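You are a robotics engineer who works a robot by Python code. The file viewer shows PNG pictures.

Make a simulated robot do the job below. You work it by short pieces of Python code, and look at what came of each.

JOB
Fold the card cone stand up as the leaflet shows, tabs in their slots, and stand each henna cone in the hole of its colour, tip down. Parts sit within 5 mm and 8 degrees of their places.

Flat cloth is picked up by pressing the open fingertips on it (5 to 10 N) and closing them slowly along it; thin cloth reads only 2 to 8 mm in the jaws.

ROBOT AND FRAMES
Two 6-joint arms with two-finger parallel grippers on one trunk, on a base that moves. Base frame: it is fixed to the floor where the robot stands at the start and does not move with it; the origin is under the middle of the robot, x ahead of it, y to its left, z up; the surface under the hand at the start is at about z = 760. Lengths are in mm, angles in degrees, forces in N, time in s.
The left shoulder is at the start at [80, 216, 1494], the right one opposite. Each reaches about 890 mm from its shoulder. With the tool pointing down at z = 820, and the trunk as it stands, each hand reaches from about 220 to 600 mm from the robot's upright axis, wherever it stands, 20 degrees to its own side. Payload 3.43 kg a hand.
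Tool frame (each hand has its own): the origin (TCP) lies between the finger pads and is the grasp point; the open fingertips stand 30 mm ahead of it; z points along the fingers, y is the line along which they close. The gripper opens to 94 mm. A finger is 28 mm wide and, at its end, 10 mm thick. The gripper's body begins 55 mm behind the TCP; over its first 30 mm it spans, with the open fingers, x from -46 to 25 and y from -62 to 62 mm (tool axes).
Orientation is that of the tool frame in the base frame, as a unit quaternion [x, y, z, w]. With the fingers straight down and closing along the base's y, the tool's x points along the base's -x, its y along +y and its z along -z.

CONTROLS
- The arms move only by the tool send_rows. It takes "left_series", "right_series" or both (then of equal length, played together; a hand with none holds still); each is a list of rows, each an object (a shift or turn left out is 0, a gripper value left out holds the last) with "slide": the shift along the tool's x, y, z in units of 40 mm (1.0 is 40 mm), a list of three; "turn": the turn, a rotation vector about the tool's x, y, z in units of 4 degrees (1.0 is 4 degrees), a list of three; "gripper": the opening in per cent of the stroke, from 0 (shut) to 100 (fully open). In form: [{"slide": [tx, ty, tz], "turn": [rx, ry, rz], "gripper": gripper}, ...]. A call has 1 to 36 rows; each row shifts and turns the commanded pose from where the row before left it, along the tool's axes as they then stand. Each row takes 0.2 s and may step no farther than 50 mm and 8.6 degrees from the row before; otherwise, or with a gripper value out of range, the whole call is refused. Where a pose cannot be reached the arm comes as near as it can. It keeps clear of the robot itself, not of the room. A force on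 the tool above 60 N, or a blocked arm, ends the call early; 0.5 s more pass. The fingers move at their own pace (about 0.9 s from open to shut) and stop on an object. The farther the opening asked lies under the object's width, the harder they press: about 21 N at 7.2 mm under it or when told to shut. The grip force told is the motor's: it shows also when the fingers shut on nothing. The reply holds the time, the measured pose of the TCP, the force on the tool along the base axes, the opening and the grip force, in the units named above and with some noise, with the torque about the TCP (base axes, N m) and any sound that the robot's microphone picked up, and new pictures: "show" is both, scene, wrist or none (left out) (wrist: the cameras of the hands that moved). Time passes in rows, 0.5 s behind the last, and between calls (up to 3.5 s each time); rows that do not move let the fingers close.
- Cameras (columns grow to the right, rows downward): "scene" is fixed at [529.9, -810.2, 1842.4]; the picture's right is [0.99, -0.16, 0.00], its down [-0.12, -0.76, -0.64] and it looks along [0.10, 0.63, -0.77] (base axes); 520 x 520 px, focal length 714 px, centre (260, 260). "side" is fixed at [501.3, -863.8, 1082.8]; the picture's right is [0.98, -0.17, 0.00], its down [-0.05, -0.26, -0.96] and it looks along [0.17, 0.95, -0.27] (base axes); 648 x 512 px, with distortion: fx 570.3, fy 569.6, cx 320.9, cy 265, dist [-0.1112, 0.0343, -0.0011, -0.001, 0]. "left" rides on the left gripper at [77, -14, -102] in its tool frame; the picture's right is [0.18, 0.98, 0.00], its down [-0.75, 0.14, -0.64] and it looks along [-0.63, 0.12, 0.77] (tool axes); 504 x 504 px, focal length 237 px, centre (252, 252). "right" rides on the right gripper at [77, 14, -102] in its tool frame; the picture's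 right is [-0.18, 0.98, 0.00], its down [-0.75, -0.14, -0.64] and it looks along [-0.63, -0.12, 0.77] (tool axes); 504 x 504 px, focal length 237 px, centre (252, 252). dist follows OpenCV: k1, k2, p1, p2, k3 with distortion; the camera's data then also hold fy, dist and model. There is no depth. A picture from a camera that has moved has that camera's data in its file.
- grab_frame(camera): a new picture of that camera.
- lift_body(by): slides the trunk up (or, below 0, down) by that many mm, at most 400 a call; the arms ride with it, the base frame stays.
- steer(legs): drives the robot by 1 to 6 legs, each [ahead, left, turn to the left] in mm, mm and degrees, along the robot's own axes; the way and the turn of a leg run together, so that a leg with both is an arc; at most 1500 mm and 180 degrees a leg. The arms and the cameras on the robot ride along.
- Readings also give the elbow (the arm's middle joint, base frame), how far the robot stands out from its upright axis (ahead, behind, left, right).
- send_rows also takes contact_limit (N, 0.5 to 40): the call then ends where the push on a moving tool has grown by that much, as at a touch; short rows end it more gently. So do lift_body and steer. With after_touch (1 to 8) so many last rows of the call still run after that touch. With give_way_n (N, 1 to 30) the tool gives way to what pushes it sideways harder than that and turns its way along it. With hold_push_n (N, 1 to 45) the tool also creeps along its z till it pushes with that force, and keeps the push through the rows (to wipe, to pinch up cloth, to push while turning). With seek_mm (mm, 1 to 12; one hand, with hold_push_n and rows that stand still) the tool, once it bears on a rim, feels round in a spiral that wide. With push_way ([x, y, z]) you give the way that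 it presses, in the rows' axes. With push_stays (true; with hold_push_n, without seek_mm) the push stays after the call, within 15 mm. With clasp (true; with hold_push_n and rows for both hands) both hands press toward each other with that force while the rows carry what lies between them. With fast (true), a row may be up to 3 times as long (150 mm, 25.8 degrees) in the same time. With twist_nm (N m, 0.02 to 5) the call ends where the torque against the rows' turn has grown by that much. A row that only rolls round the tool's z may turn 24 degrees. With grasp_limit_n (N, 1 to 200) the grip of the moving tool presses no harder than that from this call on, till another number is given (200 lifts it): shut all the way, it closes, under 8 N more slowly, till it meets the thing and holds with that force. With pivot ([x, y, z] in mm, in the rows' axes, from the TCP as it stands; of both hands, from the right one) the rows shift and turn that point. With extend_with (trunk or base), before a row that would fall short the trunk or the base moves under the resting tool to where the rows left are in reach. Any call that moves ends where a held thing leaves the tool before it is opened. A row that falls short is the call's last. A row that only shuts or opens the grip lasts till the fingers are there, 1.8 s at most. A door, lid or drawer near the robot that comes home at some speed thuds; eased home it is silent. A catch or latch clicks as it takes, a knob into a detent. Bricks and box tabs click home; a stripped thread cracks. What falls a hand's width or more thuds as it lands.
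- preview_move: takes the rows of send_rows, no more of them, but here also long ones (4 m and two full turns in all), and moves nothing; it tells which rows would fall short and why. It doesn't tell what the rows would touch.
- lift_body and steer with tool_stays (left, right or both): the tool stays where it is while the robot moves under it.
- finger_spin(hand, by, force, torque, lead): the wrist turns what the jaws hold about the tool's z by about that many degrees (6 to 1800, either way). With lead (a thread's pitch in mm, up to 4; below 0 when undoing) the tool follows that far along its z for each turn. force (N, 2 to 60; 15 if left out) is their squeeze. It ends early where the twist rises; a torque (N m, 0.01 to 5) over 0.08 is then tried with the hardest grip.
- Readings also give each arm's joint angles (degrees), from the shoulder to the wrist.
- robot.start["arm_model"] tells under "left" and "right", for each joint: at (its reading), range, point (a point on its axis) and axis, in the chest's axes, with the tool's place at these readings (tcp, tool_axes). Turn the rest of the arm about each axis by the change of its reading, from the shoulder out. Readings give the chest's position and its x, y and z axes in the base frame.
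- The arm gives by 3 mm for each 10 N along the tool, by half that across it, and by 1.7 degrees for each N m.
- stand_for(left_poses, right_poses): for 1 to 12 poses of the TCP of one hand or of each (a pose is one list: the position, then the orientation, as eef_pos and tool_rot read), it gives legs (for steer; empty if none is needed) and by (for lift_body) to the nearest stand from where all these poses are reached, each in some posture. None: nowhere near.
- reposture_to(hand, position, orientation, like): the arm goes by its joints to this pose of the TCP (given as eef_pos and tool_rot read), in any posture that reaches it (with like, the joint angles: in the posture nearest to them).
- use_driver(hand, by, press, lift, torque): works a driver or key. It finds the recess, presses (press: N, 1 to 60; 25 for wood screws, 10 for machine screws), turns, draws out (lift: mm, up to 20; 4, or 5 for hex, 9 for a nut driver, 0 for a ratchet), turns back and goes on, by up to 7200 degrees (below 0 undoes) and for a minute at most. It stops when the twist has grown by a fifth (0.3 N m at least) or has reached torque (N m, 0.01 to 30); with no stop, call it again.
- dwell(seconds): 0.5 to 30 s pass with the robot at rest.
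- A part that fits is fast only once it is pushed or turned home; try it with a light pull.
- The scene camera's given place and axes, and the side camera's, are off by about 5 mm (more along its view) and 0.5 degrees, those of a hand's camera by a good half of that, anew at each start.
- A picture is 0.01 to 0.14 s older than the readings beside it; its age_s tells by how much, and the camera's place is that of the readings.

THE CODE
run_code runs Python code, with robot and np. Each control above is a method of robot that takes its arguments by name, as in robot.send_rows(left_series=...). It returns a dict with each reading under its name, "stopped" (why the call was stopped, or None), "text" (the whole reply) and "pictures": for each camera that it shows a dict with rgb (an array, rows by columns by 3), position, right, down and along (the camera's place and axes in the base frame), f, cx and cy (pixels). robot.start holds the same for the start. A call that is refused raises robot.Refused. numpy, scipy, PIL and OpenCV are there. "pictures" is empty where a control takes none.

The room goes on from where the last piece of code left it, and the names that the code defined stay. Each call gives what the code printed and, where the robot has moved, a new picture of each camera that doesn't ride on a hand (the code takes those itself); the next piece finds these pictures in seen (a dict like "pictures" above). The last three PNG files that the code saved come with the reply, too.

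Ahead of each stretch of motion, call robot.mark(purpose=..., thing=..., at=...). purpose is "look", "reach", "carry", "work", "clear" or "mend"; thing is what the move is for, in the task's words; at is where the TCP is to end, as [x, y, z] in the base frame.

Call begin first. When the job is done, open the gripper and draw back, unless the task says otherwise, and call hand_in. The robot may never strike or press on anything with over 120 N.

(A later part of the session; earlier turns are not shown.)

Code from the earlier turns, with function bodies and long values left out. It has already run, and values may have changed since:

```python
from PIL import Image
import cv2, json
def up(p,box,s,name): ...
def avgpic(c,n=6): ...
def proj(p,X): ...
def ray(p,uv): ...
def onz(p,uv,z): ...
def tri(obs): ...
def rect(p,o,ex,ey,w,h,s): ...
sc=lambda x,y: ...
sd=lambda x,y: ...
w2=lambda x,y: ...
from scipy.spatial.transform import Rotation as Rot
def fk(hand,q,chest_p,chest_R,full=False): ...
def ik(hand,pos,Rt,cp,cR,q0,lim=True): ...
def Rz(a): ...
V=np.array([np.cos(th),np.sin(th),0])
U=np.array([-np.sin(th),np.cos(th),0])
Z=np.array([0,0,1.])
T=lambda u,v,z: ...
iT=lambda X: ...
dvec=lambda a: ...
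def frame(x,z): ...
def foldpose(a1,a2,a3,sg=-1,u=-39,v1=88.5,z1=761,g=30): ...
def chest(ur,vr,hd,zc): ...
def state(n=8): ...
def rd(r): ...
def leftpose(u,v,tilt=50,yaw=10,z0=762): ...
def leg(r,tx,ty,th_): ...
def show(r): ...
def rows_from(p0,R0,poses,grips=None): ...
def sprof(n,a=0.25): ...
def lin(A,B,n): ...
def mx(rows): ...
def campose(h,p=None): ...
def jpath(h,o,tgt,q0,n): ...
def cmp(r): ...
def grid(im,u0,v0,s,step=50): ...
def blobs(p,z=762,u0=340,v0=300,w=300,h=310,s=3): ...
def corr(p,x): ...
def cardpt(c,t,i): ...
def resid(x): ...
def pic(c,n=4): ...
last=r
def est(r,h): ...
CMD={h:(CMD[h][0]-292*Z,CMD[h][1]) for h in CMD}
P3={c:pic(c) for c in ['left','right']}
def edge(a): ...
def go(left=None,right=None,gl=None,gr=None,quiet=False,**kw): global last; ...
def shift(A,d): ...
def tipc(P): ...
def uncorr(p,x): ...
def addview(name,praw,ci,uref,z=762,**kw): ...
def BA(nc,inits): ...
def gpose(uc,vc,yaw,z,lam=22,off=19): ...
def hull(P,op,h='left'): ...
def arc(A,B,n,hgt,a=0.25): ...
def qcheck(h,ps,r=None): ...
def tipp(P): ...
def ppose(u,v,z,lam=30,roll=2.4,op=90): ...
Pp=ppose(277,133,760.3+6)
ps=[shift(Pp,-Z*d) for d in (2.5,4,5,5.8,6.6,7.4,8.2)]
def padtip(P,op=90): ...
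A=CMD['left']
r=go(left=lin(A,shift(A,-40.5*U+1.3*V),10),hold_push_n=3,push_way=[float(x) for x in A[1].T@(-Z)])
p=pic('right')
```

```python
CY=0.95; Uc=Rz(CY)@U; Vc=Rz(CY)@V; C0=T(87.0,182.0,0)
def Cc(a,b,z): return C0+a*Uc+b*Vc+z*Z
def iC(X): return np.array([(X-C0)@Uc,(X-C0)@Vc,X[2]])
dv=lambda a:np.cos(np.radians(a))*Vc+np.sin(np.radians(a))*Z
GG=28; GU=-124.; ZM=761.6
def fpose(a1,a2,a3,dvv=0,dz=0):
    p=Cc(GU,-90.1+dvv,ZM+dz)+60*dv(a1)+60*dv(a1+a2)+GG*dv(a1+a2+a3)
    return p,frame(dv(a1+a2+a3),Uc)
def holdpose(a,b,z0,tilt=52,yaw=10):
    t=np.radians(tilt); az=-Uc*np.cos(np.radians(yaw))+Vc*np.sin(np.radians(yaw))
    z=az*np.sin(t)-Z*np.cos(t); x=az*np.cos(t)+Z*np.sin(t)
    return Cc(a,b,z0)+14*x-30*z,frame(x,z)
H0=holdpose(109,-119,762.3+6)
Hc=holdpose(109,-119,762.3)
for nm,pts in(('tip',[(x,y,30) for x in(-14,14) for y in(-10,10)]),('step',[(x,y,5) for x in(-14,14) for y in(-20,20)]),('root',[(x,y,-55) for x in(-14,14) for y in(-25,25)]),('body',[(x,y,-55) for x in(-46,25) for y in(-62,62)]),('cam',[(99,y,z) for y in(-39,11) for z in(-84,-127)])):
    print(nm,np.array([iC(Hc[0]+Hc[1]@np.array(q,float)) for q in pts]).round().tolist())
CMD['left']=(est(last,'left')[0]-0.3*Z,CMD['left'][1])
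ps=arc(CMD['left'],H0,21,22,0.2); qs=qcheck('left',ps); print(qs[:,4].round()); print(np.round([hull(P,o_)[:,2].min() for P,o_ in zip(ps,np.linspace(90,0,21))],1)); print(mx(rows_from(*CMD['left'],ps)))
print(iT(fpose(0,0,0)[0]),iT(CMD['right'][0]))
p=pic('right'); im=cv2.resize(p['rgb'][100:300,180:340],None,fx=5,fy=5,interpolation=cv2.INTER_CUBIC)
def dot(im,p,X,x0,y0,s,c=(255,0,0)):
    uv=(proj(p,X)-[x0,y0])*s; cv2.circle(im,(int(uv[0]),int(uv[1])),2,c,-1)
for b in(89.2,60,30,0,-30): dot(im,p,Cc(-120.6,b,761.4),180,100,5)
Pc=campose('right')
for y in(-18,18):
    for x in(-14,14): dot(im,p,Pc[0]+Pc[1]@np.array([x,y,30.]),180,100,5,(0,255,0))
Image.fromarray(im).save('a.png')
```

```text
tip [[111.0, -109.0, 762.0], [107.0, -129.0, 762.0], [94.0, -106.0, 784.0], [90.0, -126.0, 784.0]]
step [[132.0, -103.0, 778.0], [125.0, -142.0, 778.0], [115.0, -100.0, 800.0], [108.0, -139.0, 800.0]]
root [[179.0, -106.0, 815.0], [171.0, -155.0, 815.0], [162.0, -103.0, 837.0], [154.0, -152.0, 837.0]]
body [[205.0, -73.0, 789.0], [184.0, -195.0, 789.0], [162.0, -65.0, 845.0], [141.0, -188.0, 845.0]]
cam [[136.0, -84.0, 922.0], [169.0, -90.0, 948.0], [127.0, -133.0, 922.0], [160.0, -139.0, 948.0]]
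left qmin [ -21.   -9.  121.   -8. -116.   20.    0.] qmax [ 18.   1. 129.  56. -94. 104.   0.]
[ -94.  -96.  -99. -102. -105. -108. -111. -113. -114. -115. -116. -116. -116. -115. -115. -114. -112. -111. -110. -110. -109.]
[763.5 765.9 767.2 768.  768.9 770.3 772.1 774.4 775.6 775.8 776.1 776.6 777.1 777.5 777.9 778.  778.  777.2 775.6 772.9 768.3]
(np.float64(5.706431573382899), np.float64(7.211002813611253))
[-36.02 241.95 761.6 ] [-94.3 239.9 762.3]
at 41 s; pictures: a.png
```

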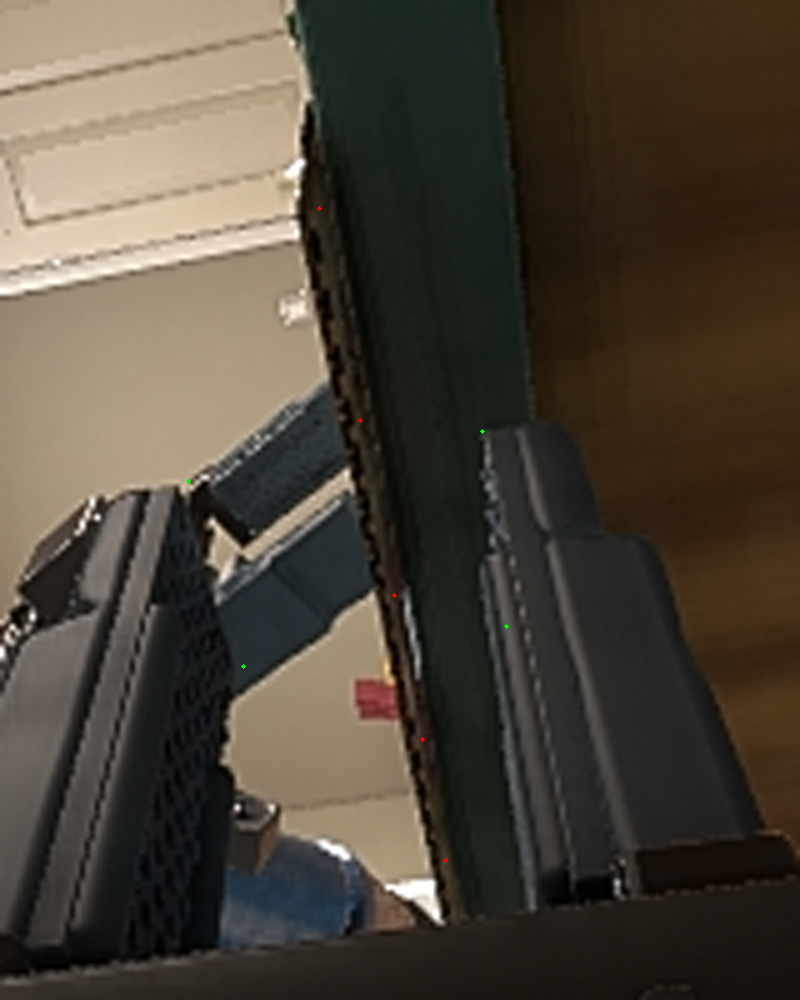

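```python
def jarc(h,A,B,n,hgt,qg,a=0.2):
    o=rd(last); qa,_=ik(h,*A,o['cp'],o['cR'],o[h+'_q'],lim=False); qb,e=ik(h,*B,o['cp'],o['cR'],np.array(qg,float),lim=False); out=[]
    for i,s in enumerate(sprof(n,a)):
        t=(i+1)/n; Rr=fk(h,qa+(qb-qa)*s,o['cp'],o['cR'])[1]
        out.append((A[0]+(B[0]-A[0])*s+Z*hgt*np.sin(np.pi*t)**0.8*(t<1),Rr))
    return out
CMD['right']=(np.array(last['right_eef_pos']),CMD['right'][1]); print(iT(campose('right')[0]), np.degrees(Rot.from_matrix(CMD['right'][1].T@rd(last)['right'][1]).as_rotvec()))
CMD['right']=(CMD['right'][0],rd(last)['right'][1])
n=21
ps=jarc('left',CMD['left'],H0,n,24,[18,-9,121,56,-109,104]); ps=[shift(P,Z*2*min(1,(n-1-i)/3)) for i,P in enumerate(ps)]
qs=qcheck('left',ps); print(np.round([hull(P,o_)[:,2].min() for P,o_ in zip(ps,np.linspace(90,0,21))],1)); print(mx(rows_from(*CMD['left'],ps)))
F0=fpose(0,0,0,dz=0.2)
pr=lin(CMD['right'],F0,n)
if qs[:,4].min()>-114:
    robot.mark(purpose='reach',thing='card',at=[float(x) for x in F0[0]])
    r=go(left=ps,right=pr,gl=[None,None]+[0]*(n-2),gr=14); cmp(r)
    p=pic('left'); up(p,(0,0,504,504),2,'a.png'); p=pic('right'); up(p,(130,50,380,330),4,'b.png')
```

```text
[-93.73 239.8  763.07] [ 0.08 -0.23 -0.01]
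left qmin [ -21.   -9.  121.   -8. -111.   20.    0.] qmax [ 18.  -2. 131.  56. -94. 104.   0.]
[765.8 768.2 769.4 770.  770.7 772.  773.8 776.2 778.1 778.4 778.9 779.5 780.1 780.6 781.  781.2 781.  780.2 777.6 774.  768.3]
(np.float64(7.284153151425935), np.float64(7.536654352404528))
t 45.6
left uvz [209.8  60.5 796.4] z_ax [-0.78  0.15 -0.61] F uvz [-0.1  0.2 -0.2] M [-0.01 -0.02  0.02] open 0.0 grip 15.3 q [  18.   -9.  121.   56. -109.  104.]
right uvz [-36.5 240.1 761.2] z_ax [ 1.   -0.01 -0.  ] F uvz [ 0.2  0.7 -0.3] M [ 0.03 -0.    0.01] open 13.6 grip 0.0 q [  10.   30.   40.   86. -100.  160.]
  left joints allow a turn about the tool's z of : [270.0, -60.0]
  right joints allow a turn about the tool's z of : [10.0, -330.0]
chest [  62.  -326.9 1201.6]
left cmd [208.8  58.4 797.8] read [ 1.1  2.2 -1.4] cam [-0.1  1.5 -0.8] fk [ 1.4  0.2 -0.1] rot [-0.07  0.28  0.09]
right cmd [-36.  241.9 761.8] read [-0.4 -1.8 -0.6] cam [ 0.6 -0.2 -0.3] fk [ 1.2 -1.6  0.3] rot [-0.03  0.19  0.06]
at 46 s; pictures: scene, side, a.png, b.png
```

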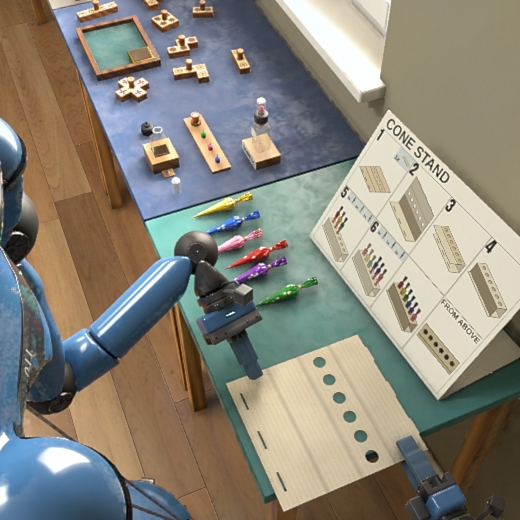

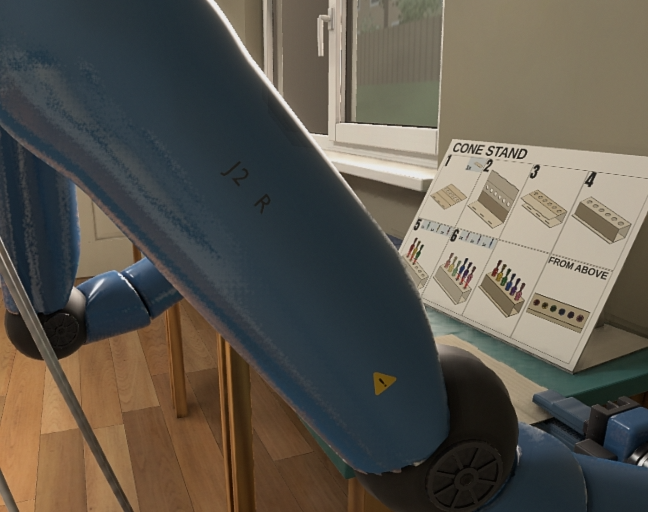

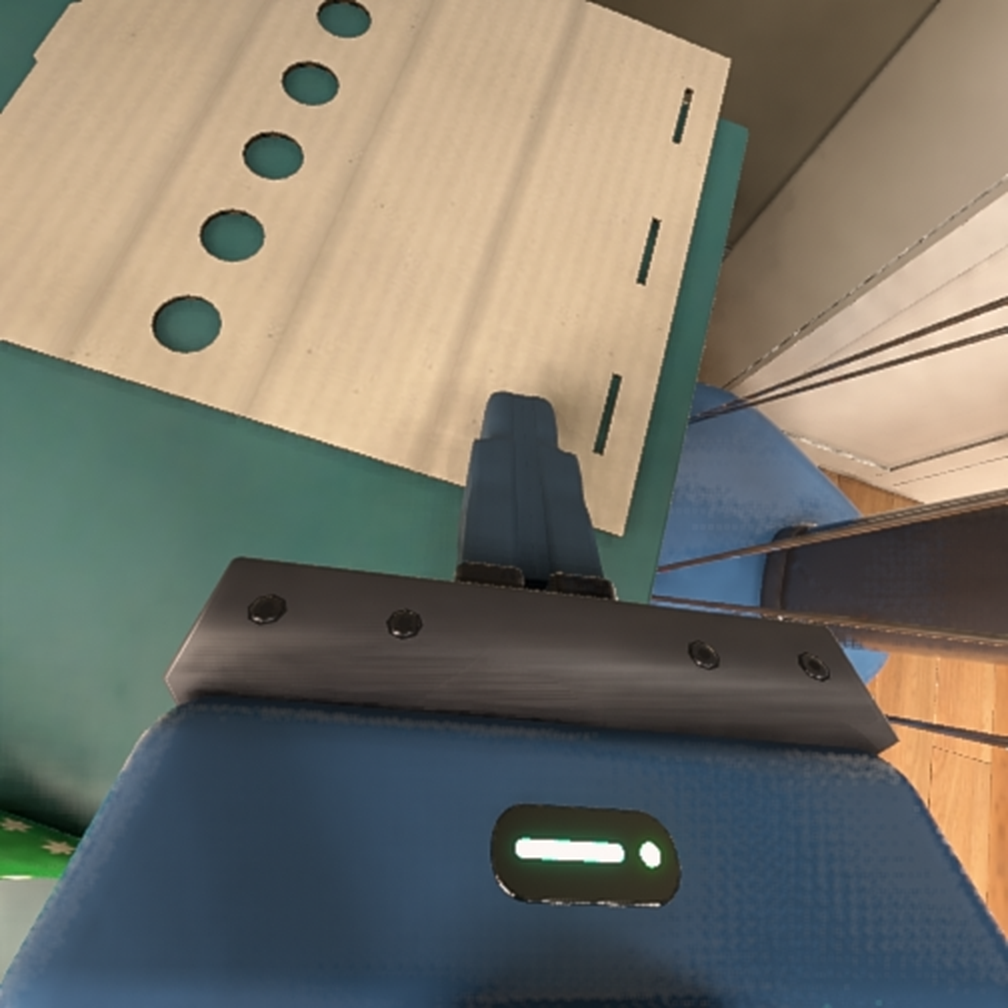

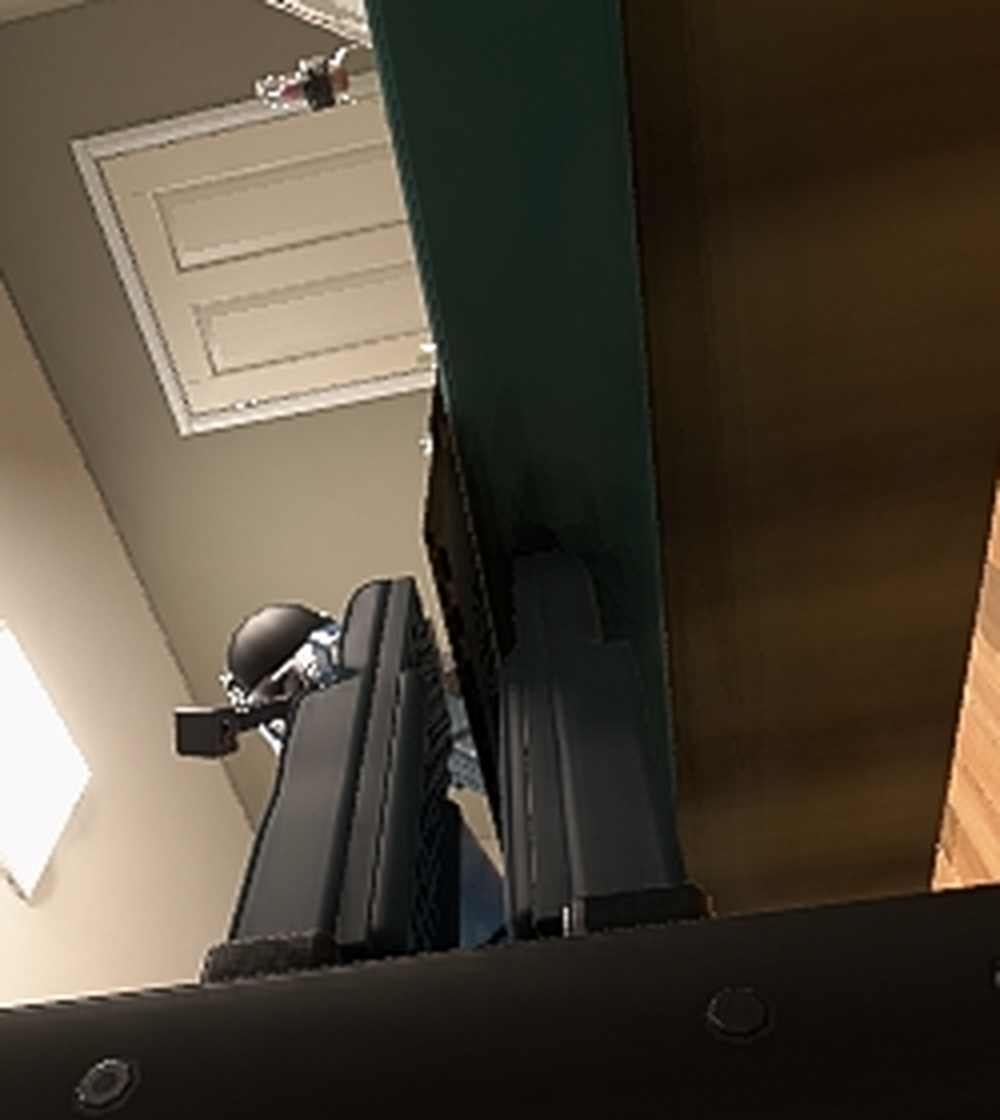

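```python
A=CMD['left']
robot.mark(purpose='work',thing='card base panel',at=[float(x) for x in A[0]-6*Z])
r=go(left=[shift(A,-3*Z),shift(A,-4.5*Z)]+[shift(A,-4.5*Z)]*3,hold_push_n=12,push_way=[float(x) for x in A[1].T@(-Z)],push_stays=True)
print(iC(est(r,'left')[0]-14*A[1][:,0]+30*A[1][:,2]))
robot.mark(purpose='reach',thing='card tab panel',at=[float(x) for x in F0[0]])
r=go(right=[F0,F0,F0],gr=0); cmp(r)
p=pic('left'); up(p,(0,0,504,504),2,'a.png'); p=pic('right'); up(p,(130,50,380,330),4,'b.png')
p=pic('scene',8); print([(t,round(float(u),1),round(float(v),1),int(a)) for t,u,v,a in blobs(p,762.5,u0=230,w=290)])
Image.fromarray(grid(rect(p,T(240,300,762.5),-U,-V,360,320,3),240,300,3,20)).save('c.png')
```

```text
t 46.8
left uvz [210.3  59.7 790.7] z_ax [-0.78  0.15 -0.6 ] F uvz [-0.1  0.2 12. ] M [-0.04 -0.21  0.01] open 0.0 grip 16.0 q [  19.   -9.  120.   56. -108.  102.]
right uvz [-35.  240.7 762.4] z_ax [ 1.   -0.01 -0.  ] F uvz [-0.1 -1.3  0.1] M [ 0.01 -0.02 -0.04] open 13.6 grip 0.2 q [  10.   30.   40.   86. -100.  160.]
  left_mean force : [0.07, -0.64, 15.06]
  left_still pressing with : 12
  right_mean force : [0.09, 0.39, 0.0]
  left joints allow a turn about the tool's z of : [270.0, -70.0]
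chest [  61.9 -326.9 1201.8]
[ 110.05 -117.47  762.21]
t 48.0
left uvz [210.3  59.7 790.7] z_ax [-0.78  0.15 -0.61] F uvz [-0.5 -0.3 12.4] M [-0.03 -0.16 -0.01] open 0.0 grip 16.1 q [  18.   -9.  120.   56. -108.  102.]
right uvz [-35.5 241.1 762.5] z_ax [ 1.   -0.01 -0.  ] F uvz [ 0.1 -1.7 -0.1] M [-0.03  0.02  0.01] open 5.7 grip 20.6 q [  10.   30.   40.   86. -100.  160.]
  left_mean force : [-0.1, -0.34, 12.34]
  left_still pressing with : 12
  right_mean force : [-0.43, 0.43, 0.17]
  right joints allow a turn about the tool's z of : [10.0, -330.0]
chest [  62.  -326.8 1201.9]
left cmd [208.8  58.4 793.3] read [ 1.6  1.4 -2.6] cam [-0.1  1.7 -1. ] fk [ 1.4  1.4 -1.3] rot [-0.05  0.7   0.5 ]
right cmd [-36.  241.9 761.8] read [ 0.5 -0.9  0.7] cam [ 1.4 -0.5  0.8] fk [ 1.2 -0.4  1.3] rot [0.02 0.19 0.07]
[('h', -8.9, 183.8, 333), ('h', 29.0, 183.1, 342), ('h', 67.0, 182.5, 340), ('h', 105.0, 181.9, 335), ('h', 143.1, 181.2, 329), ('h', 180.9, 180.4, 323), ('s', 7.3, 33.0, 79), ('s', 83.4, 31.8, 75), ('s', 159.9, 30.5, 104)]
at 48 s; pictures: scene, side, a.png, b.png, c.png
```

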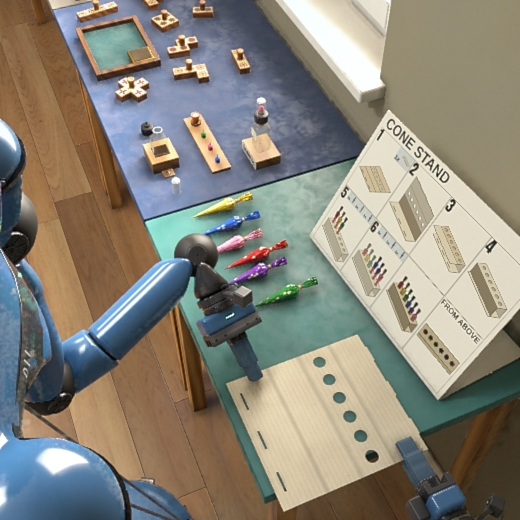

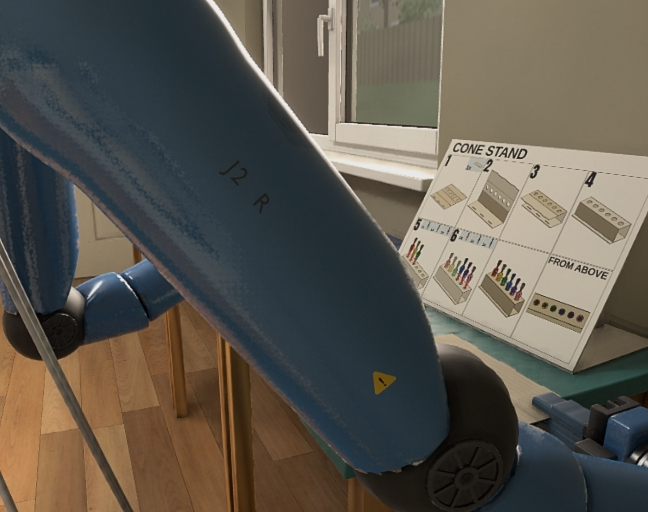

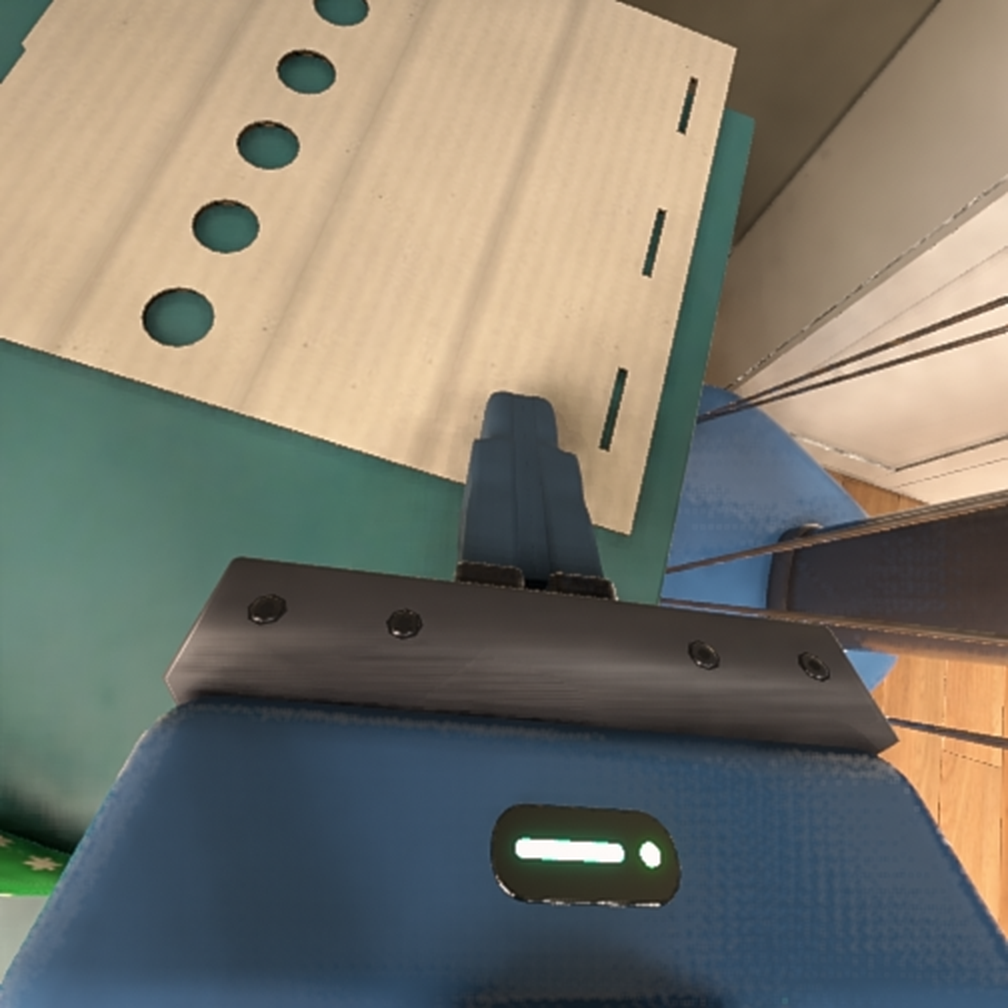

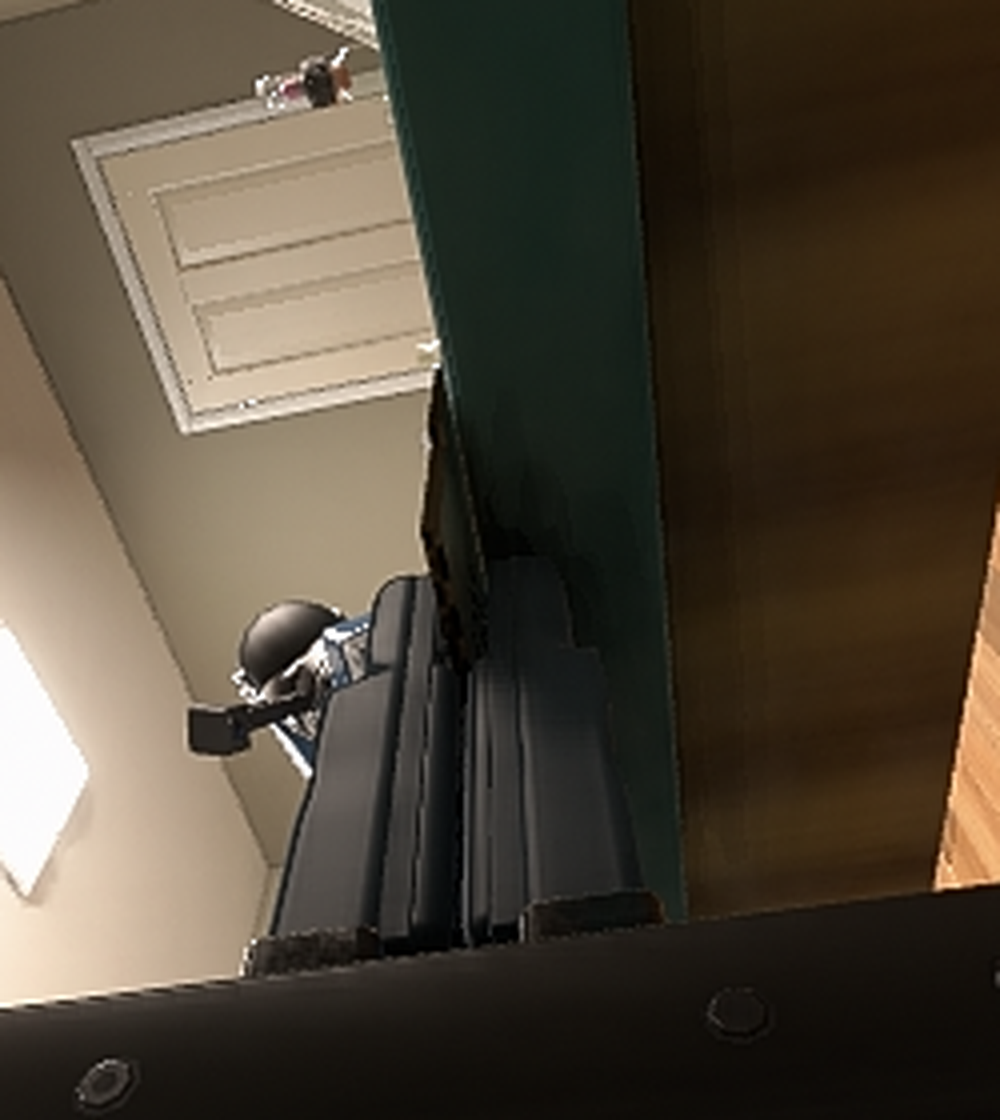

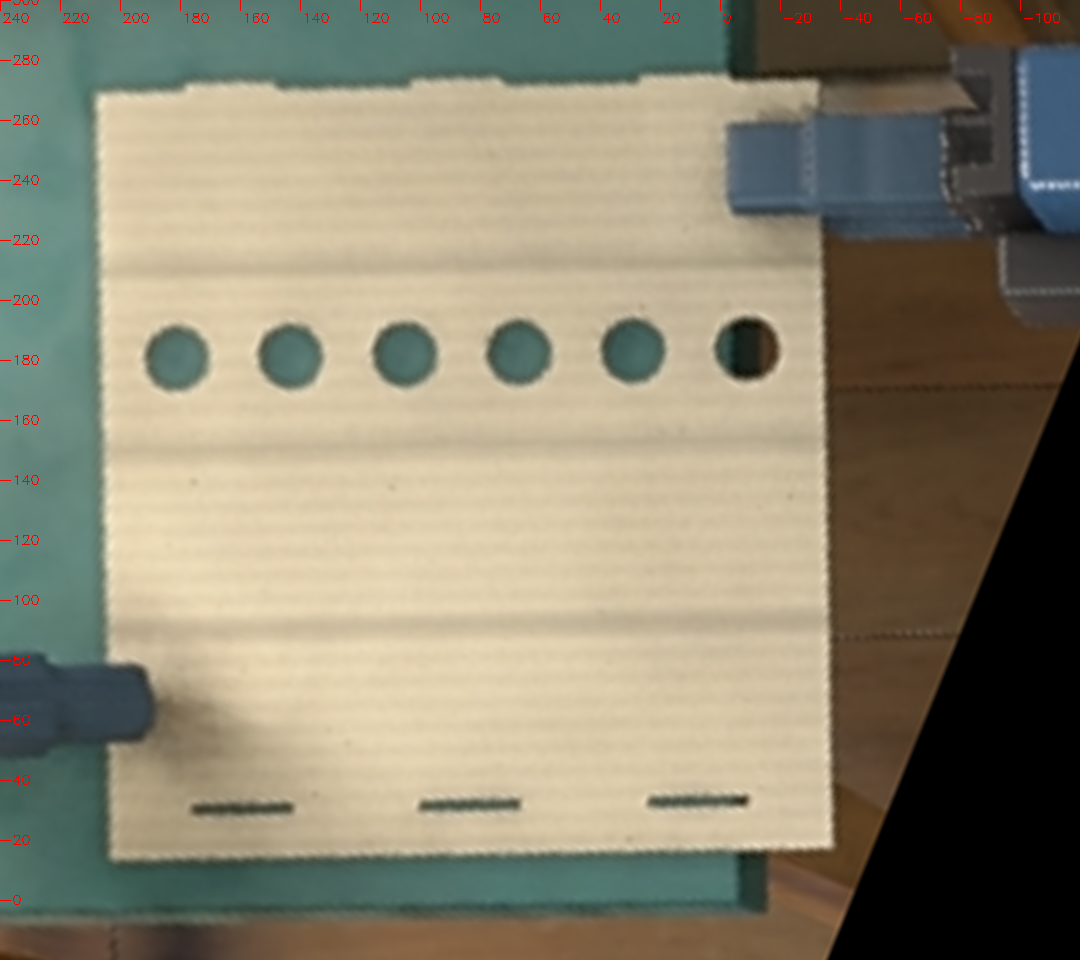

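```python
p=pic('right',12)
g_=np.clip((p['rgbf']/255)**0.5*1.3,0,1)*255
im=cv2.resize(g_[130:290,210:290].astype(np.uint8),None,fx=7,fy=7,interpolation=cv2.INTER_CUBIC)
Pc=campose('right'); im2=im.copy()
for y in(-2.85,2.85):
    for z in(30,20,10,0,-10,-30): dot(im2,p,Pc[0]+Pc[1]@np.array([14,y,z]),210,130,7,(0,255,0))
for y in(-1,1):
    for x in(14,22,31): dot(im2,p,Pc[0]+Pc[1]@np.array([x,y,2.5]),210,130,7,(255,0,0))
Image.fromarray(np.hstack([im,im2])).save('a.png')
p=pic('left',6); up(p,(200,170,330,310),7,'b.png')
up(P3['right'],(140,170,350,310),5,'c.png')
```

```text
at 48 s; pictures: a.png, b.png, c.png
```

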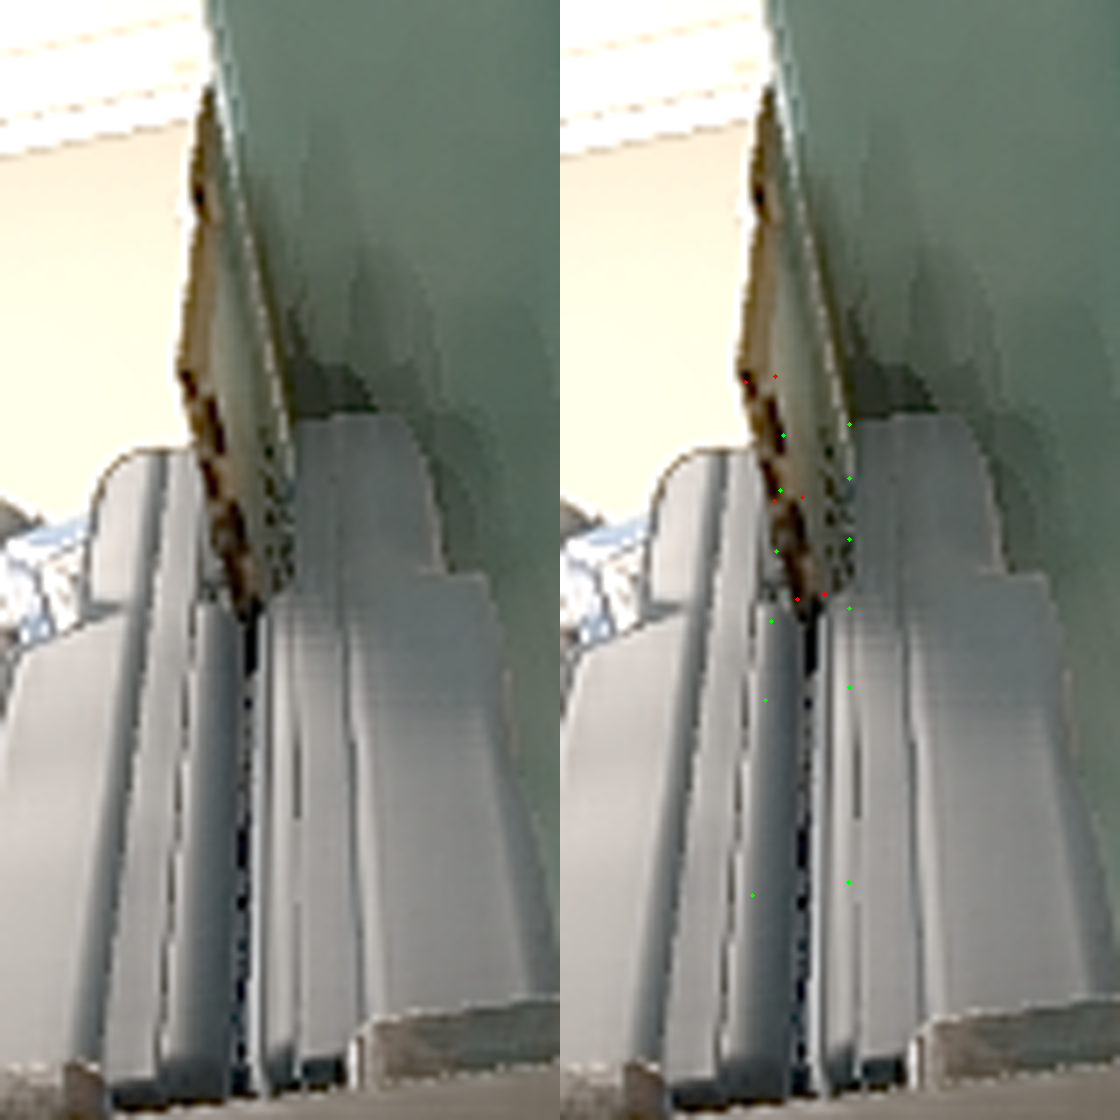

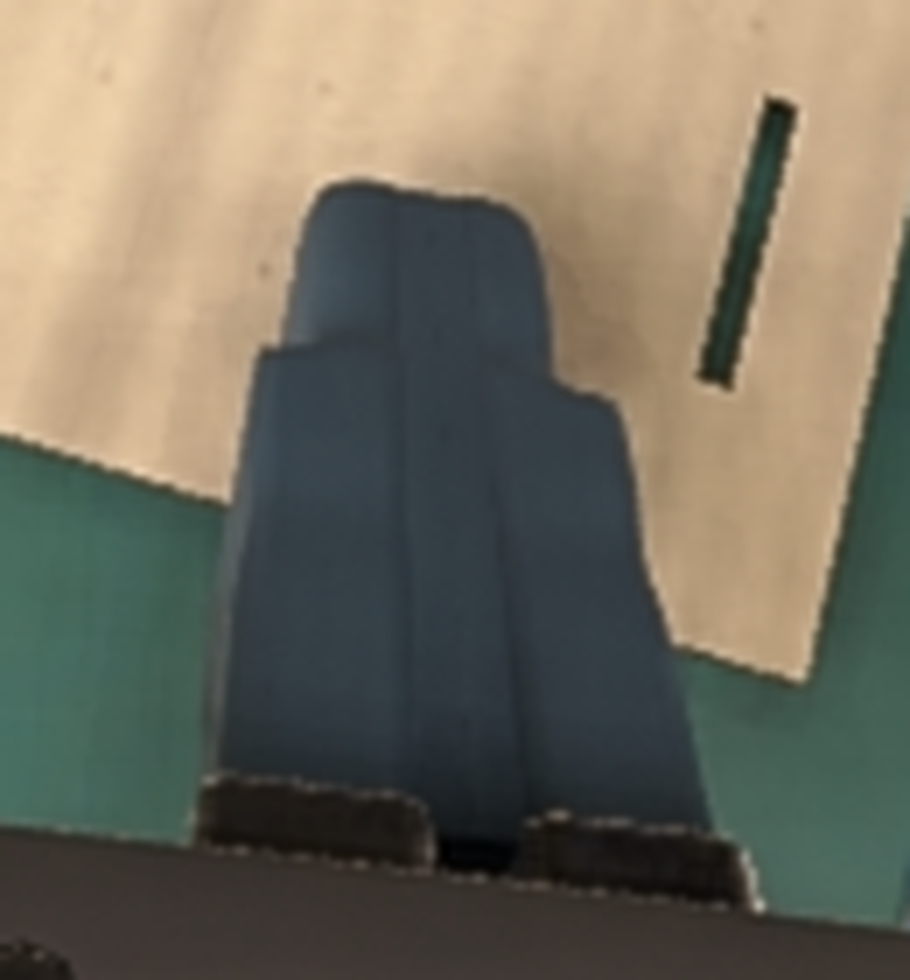

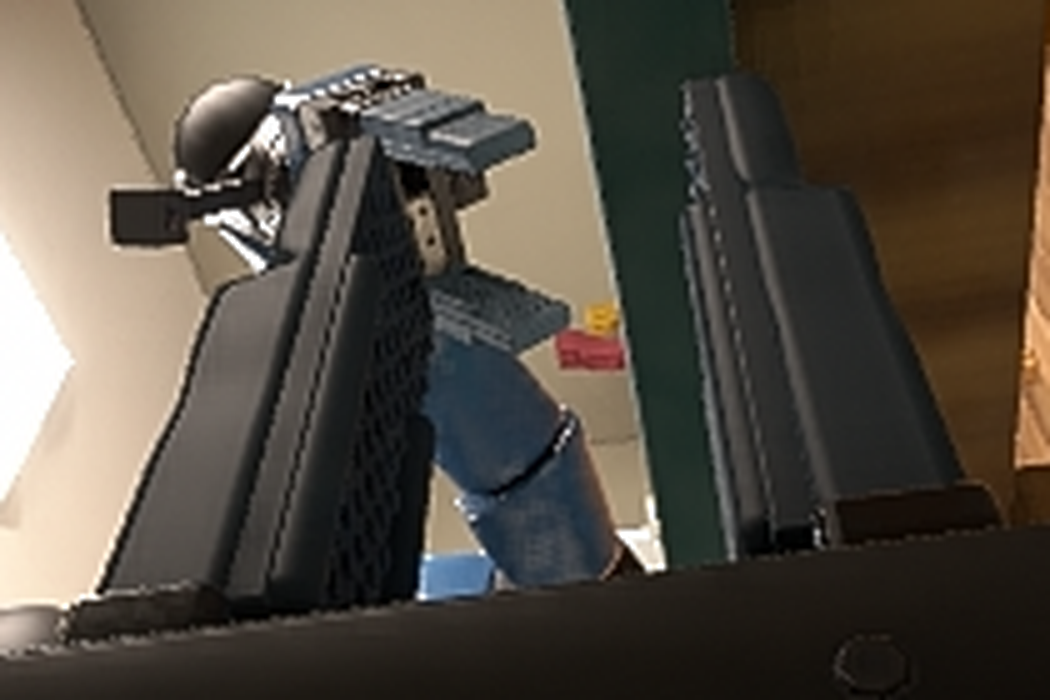

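```python
robot.mark(purpose='mend',thing='card tab panel',at=[float(x) for x in F0[0]-6.5*Uc])
A=CMD['right']; B=shift(A,-6.5*Uc-0.5*Z)
r=go(right=[A,shift(A,-3.5*Uc),B,B,B,B],gr=[11,11,11,11,0,0]); cmp(r)
p=pic('right',12)
g_=np.clip((p['rgbf']/255)**0.5*1.3,0,1)*255
Image.fromarray(cv2.resize(g_[130:290,190:310].astype(np.uint8),None,fx=7,fy=7,interpolation=cv2.INTER_CUBIC)).save('a.png')
p=pic('scene',8); print([(t,round(float(u),1),round(float(v),1),int(a)) for t,u,v,a in blobs(p,762.5,u0=230,w=290)])
```

```text
t 50.2
left uvz [210.3  59.7 790.7] z_ax [-0.78  0.15 -0.61] F uvz [-0.4  0.1 12.2] M [-0.03 -0.19  0.  ] open 0.0 grip 16.2 q [  18.   -9.  120.   56. -108.  102.]
right uvz [-41.4 240.2 761.4] z_ax [ 1.   -0.01 -0.  ] F uvz [-0.4 -0.7  0.3] M [-0.02 -0.03 -0.01] open 1.6 grip 20.6 q [  11.   30.   40.   86. -101.  159.]
  left_mean force : [0.01, 0.3, 12.02]
  left_still pressing with : 12
  right_mean force : [0.04, -0.31, 0.3]
  right joints allow a turn about the tool's z of : [10.0, -330.0]
chest [  62.  -326.8 1201.9]
left cmd [208.8  58.4 793.3] read [ 1.6  1.4 -2.6] cam [-0.1  1.7 -1. ] fk [ 1.5  1.4 -1.3] rot [-0.04  0.68  0.5 ]
right cmd [-42.5 242.1 761.3] read [ 1.1 -1.9  0.1] cam [ 2.6 -1.7  0.1] fk [ 1.7 -1.2  1.5] rot [ 0.1   0.16 -0.12]
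[('h', -9.0, 183.7, 335), ('h', 28.8, 183.0, 345), ('h', 66.8, 182.3, 338), ('h', 104.8, 181.6, 334), ('h', 142.8, 181.0, 334), ('h', 180.8, 180.4, 327), ('s', 7.3, 32.9, 79), ('s', 83.7, 31.7, 74), ('s', 160.0, 30.4, 107)]
at 50 s; pictures: scene, side, a.png
```

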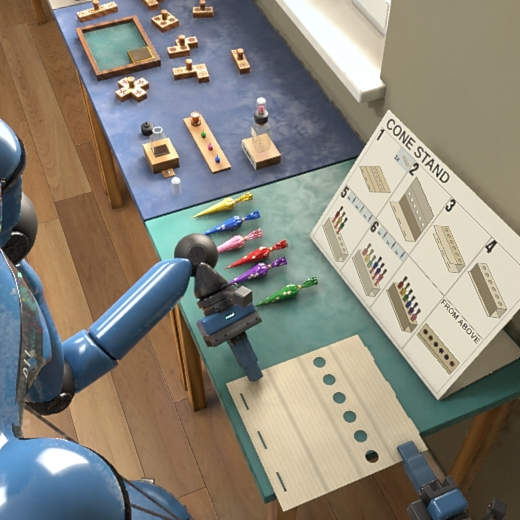

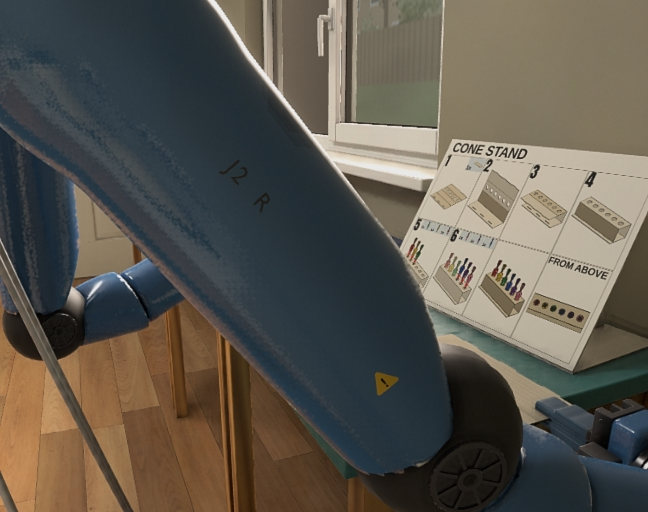

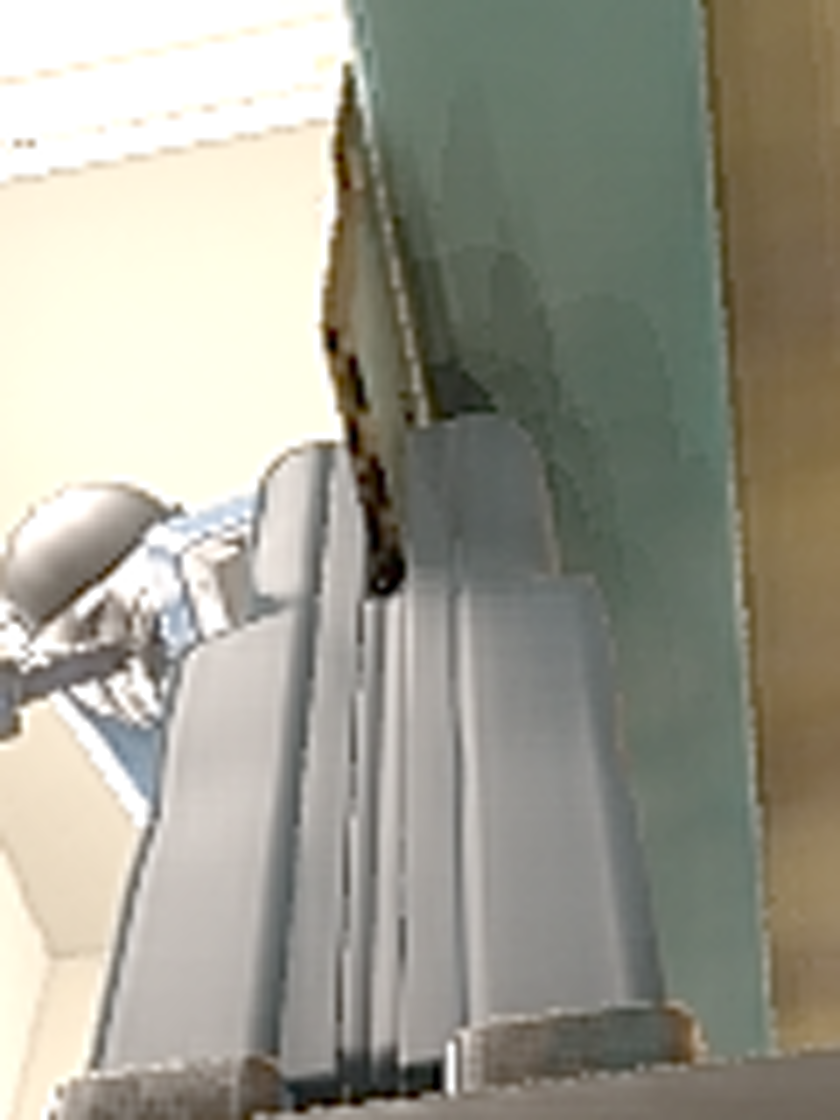

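```python
CY=1.0; Uc=Rz(CY)@U; Vc=Rz(CY)@V; C0=T(85.9,181.8,0)
CMD['right']=(T(-41.0,240.6,761.6),CMD['right'][1])
GU,GG=iC(CMD['right'][0])[0],iC(CMD['right'][0])[1]-29.9; ZM=761.5; print(GU,GG)
ANG=np.zeros(5)
def fold(tgt,n,still=0,**kw):
    global ANG
    tgt=np.r_[tgt,np.zeros(5-len(tgt))]
    ps=[fpose(*(ANG+(tgt-ANG)*s)) for s in sprof(n)]; ps+=[ps[-1]]*still
    m=mx(rows_from(*CMD['right'],ps)); assert m[1]<8.6,m
    r=go(right=ps,**kw); 
    if not r['stopped']: ANG=tgt
    return r
def drawcard(p,a,box,s,dvv=0,img=None,col=(255,0,0)):
    im=cv2.resize(p['rgb'][box[1]:box[3],box[0]:box[2]],None,fx=s,fy=s,interpolation=cv2.INTER_CUBIC) if img is None else img
    c=[Cc(0,-166.6+dvv,ZM),Cc(0,-90.1+dvv,ZM)]; t=0
    for ai,l in zip(a,(60,60,59)): t+=ai; c.append(c[-1]+l*dv(t))
    for q in c:
        for e in(-120.6,120.6): 
            X=q+e*Uc
            if (X-p['position'])@p['along']>10: dot(im,p,X,box[0],box[1],s,col)
    return im
robot.mark(purpose='work',thing='card cone stand, first fold',at=[float(x) for x in fpose(90,10,10)[0]])
r=fold((40,10,8),12,2)
p=pic('left'); Image.fromarray(drawcard(p,ANG[:3],(0,0,504,330),2)).save('a.png')
p=pic('right'); Image.fromarray(drawcard(p,ANG[:3],(0,0,504,330),2)).save('b.png')
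p=pic('scene'); Image.fromarray(drawcard(p,ANG[:3],(200,280,480,520),4)).save('c.png')
```

```text
-127.90687401385838 26.67633409830446
t 53.1
left uvz [210.4  59.9 790.7] z_ax [-0.78  0.15 -0.61] F uvz [ 0.1  0.3 11. ] M [-0.07 -0.19  0.01] open 0.0 grip 16.0 q [  18.   -9.  120.   56. -108.  102.]
right uvz [-41.3 193.5 867.4] z_ax [ 1.   -0.02 -0.  ] F uvz [-0.3  0.6  0. ] M [ 0.03 -0.06 -0.15] open 1.6 grip 21.1 q [  12.   16.   82.   92. -103.  130.]
  left_mean force : [0.0, 0.14, 12.05]
  left_still pressing with : 12
  right_mean force : [0.94, -0.38, -0.6]
  right joints allow a turn about the tool's z of : [40.0, -300.0]
chest [  61.9 -326.7 1201.9]
at 53 s; pictures: scene, side, a.png, b.png, c.png
```

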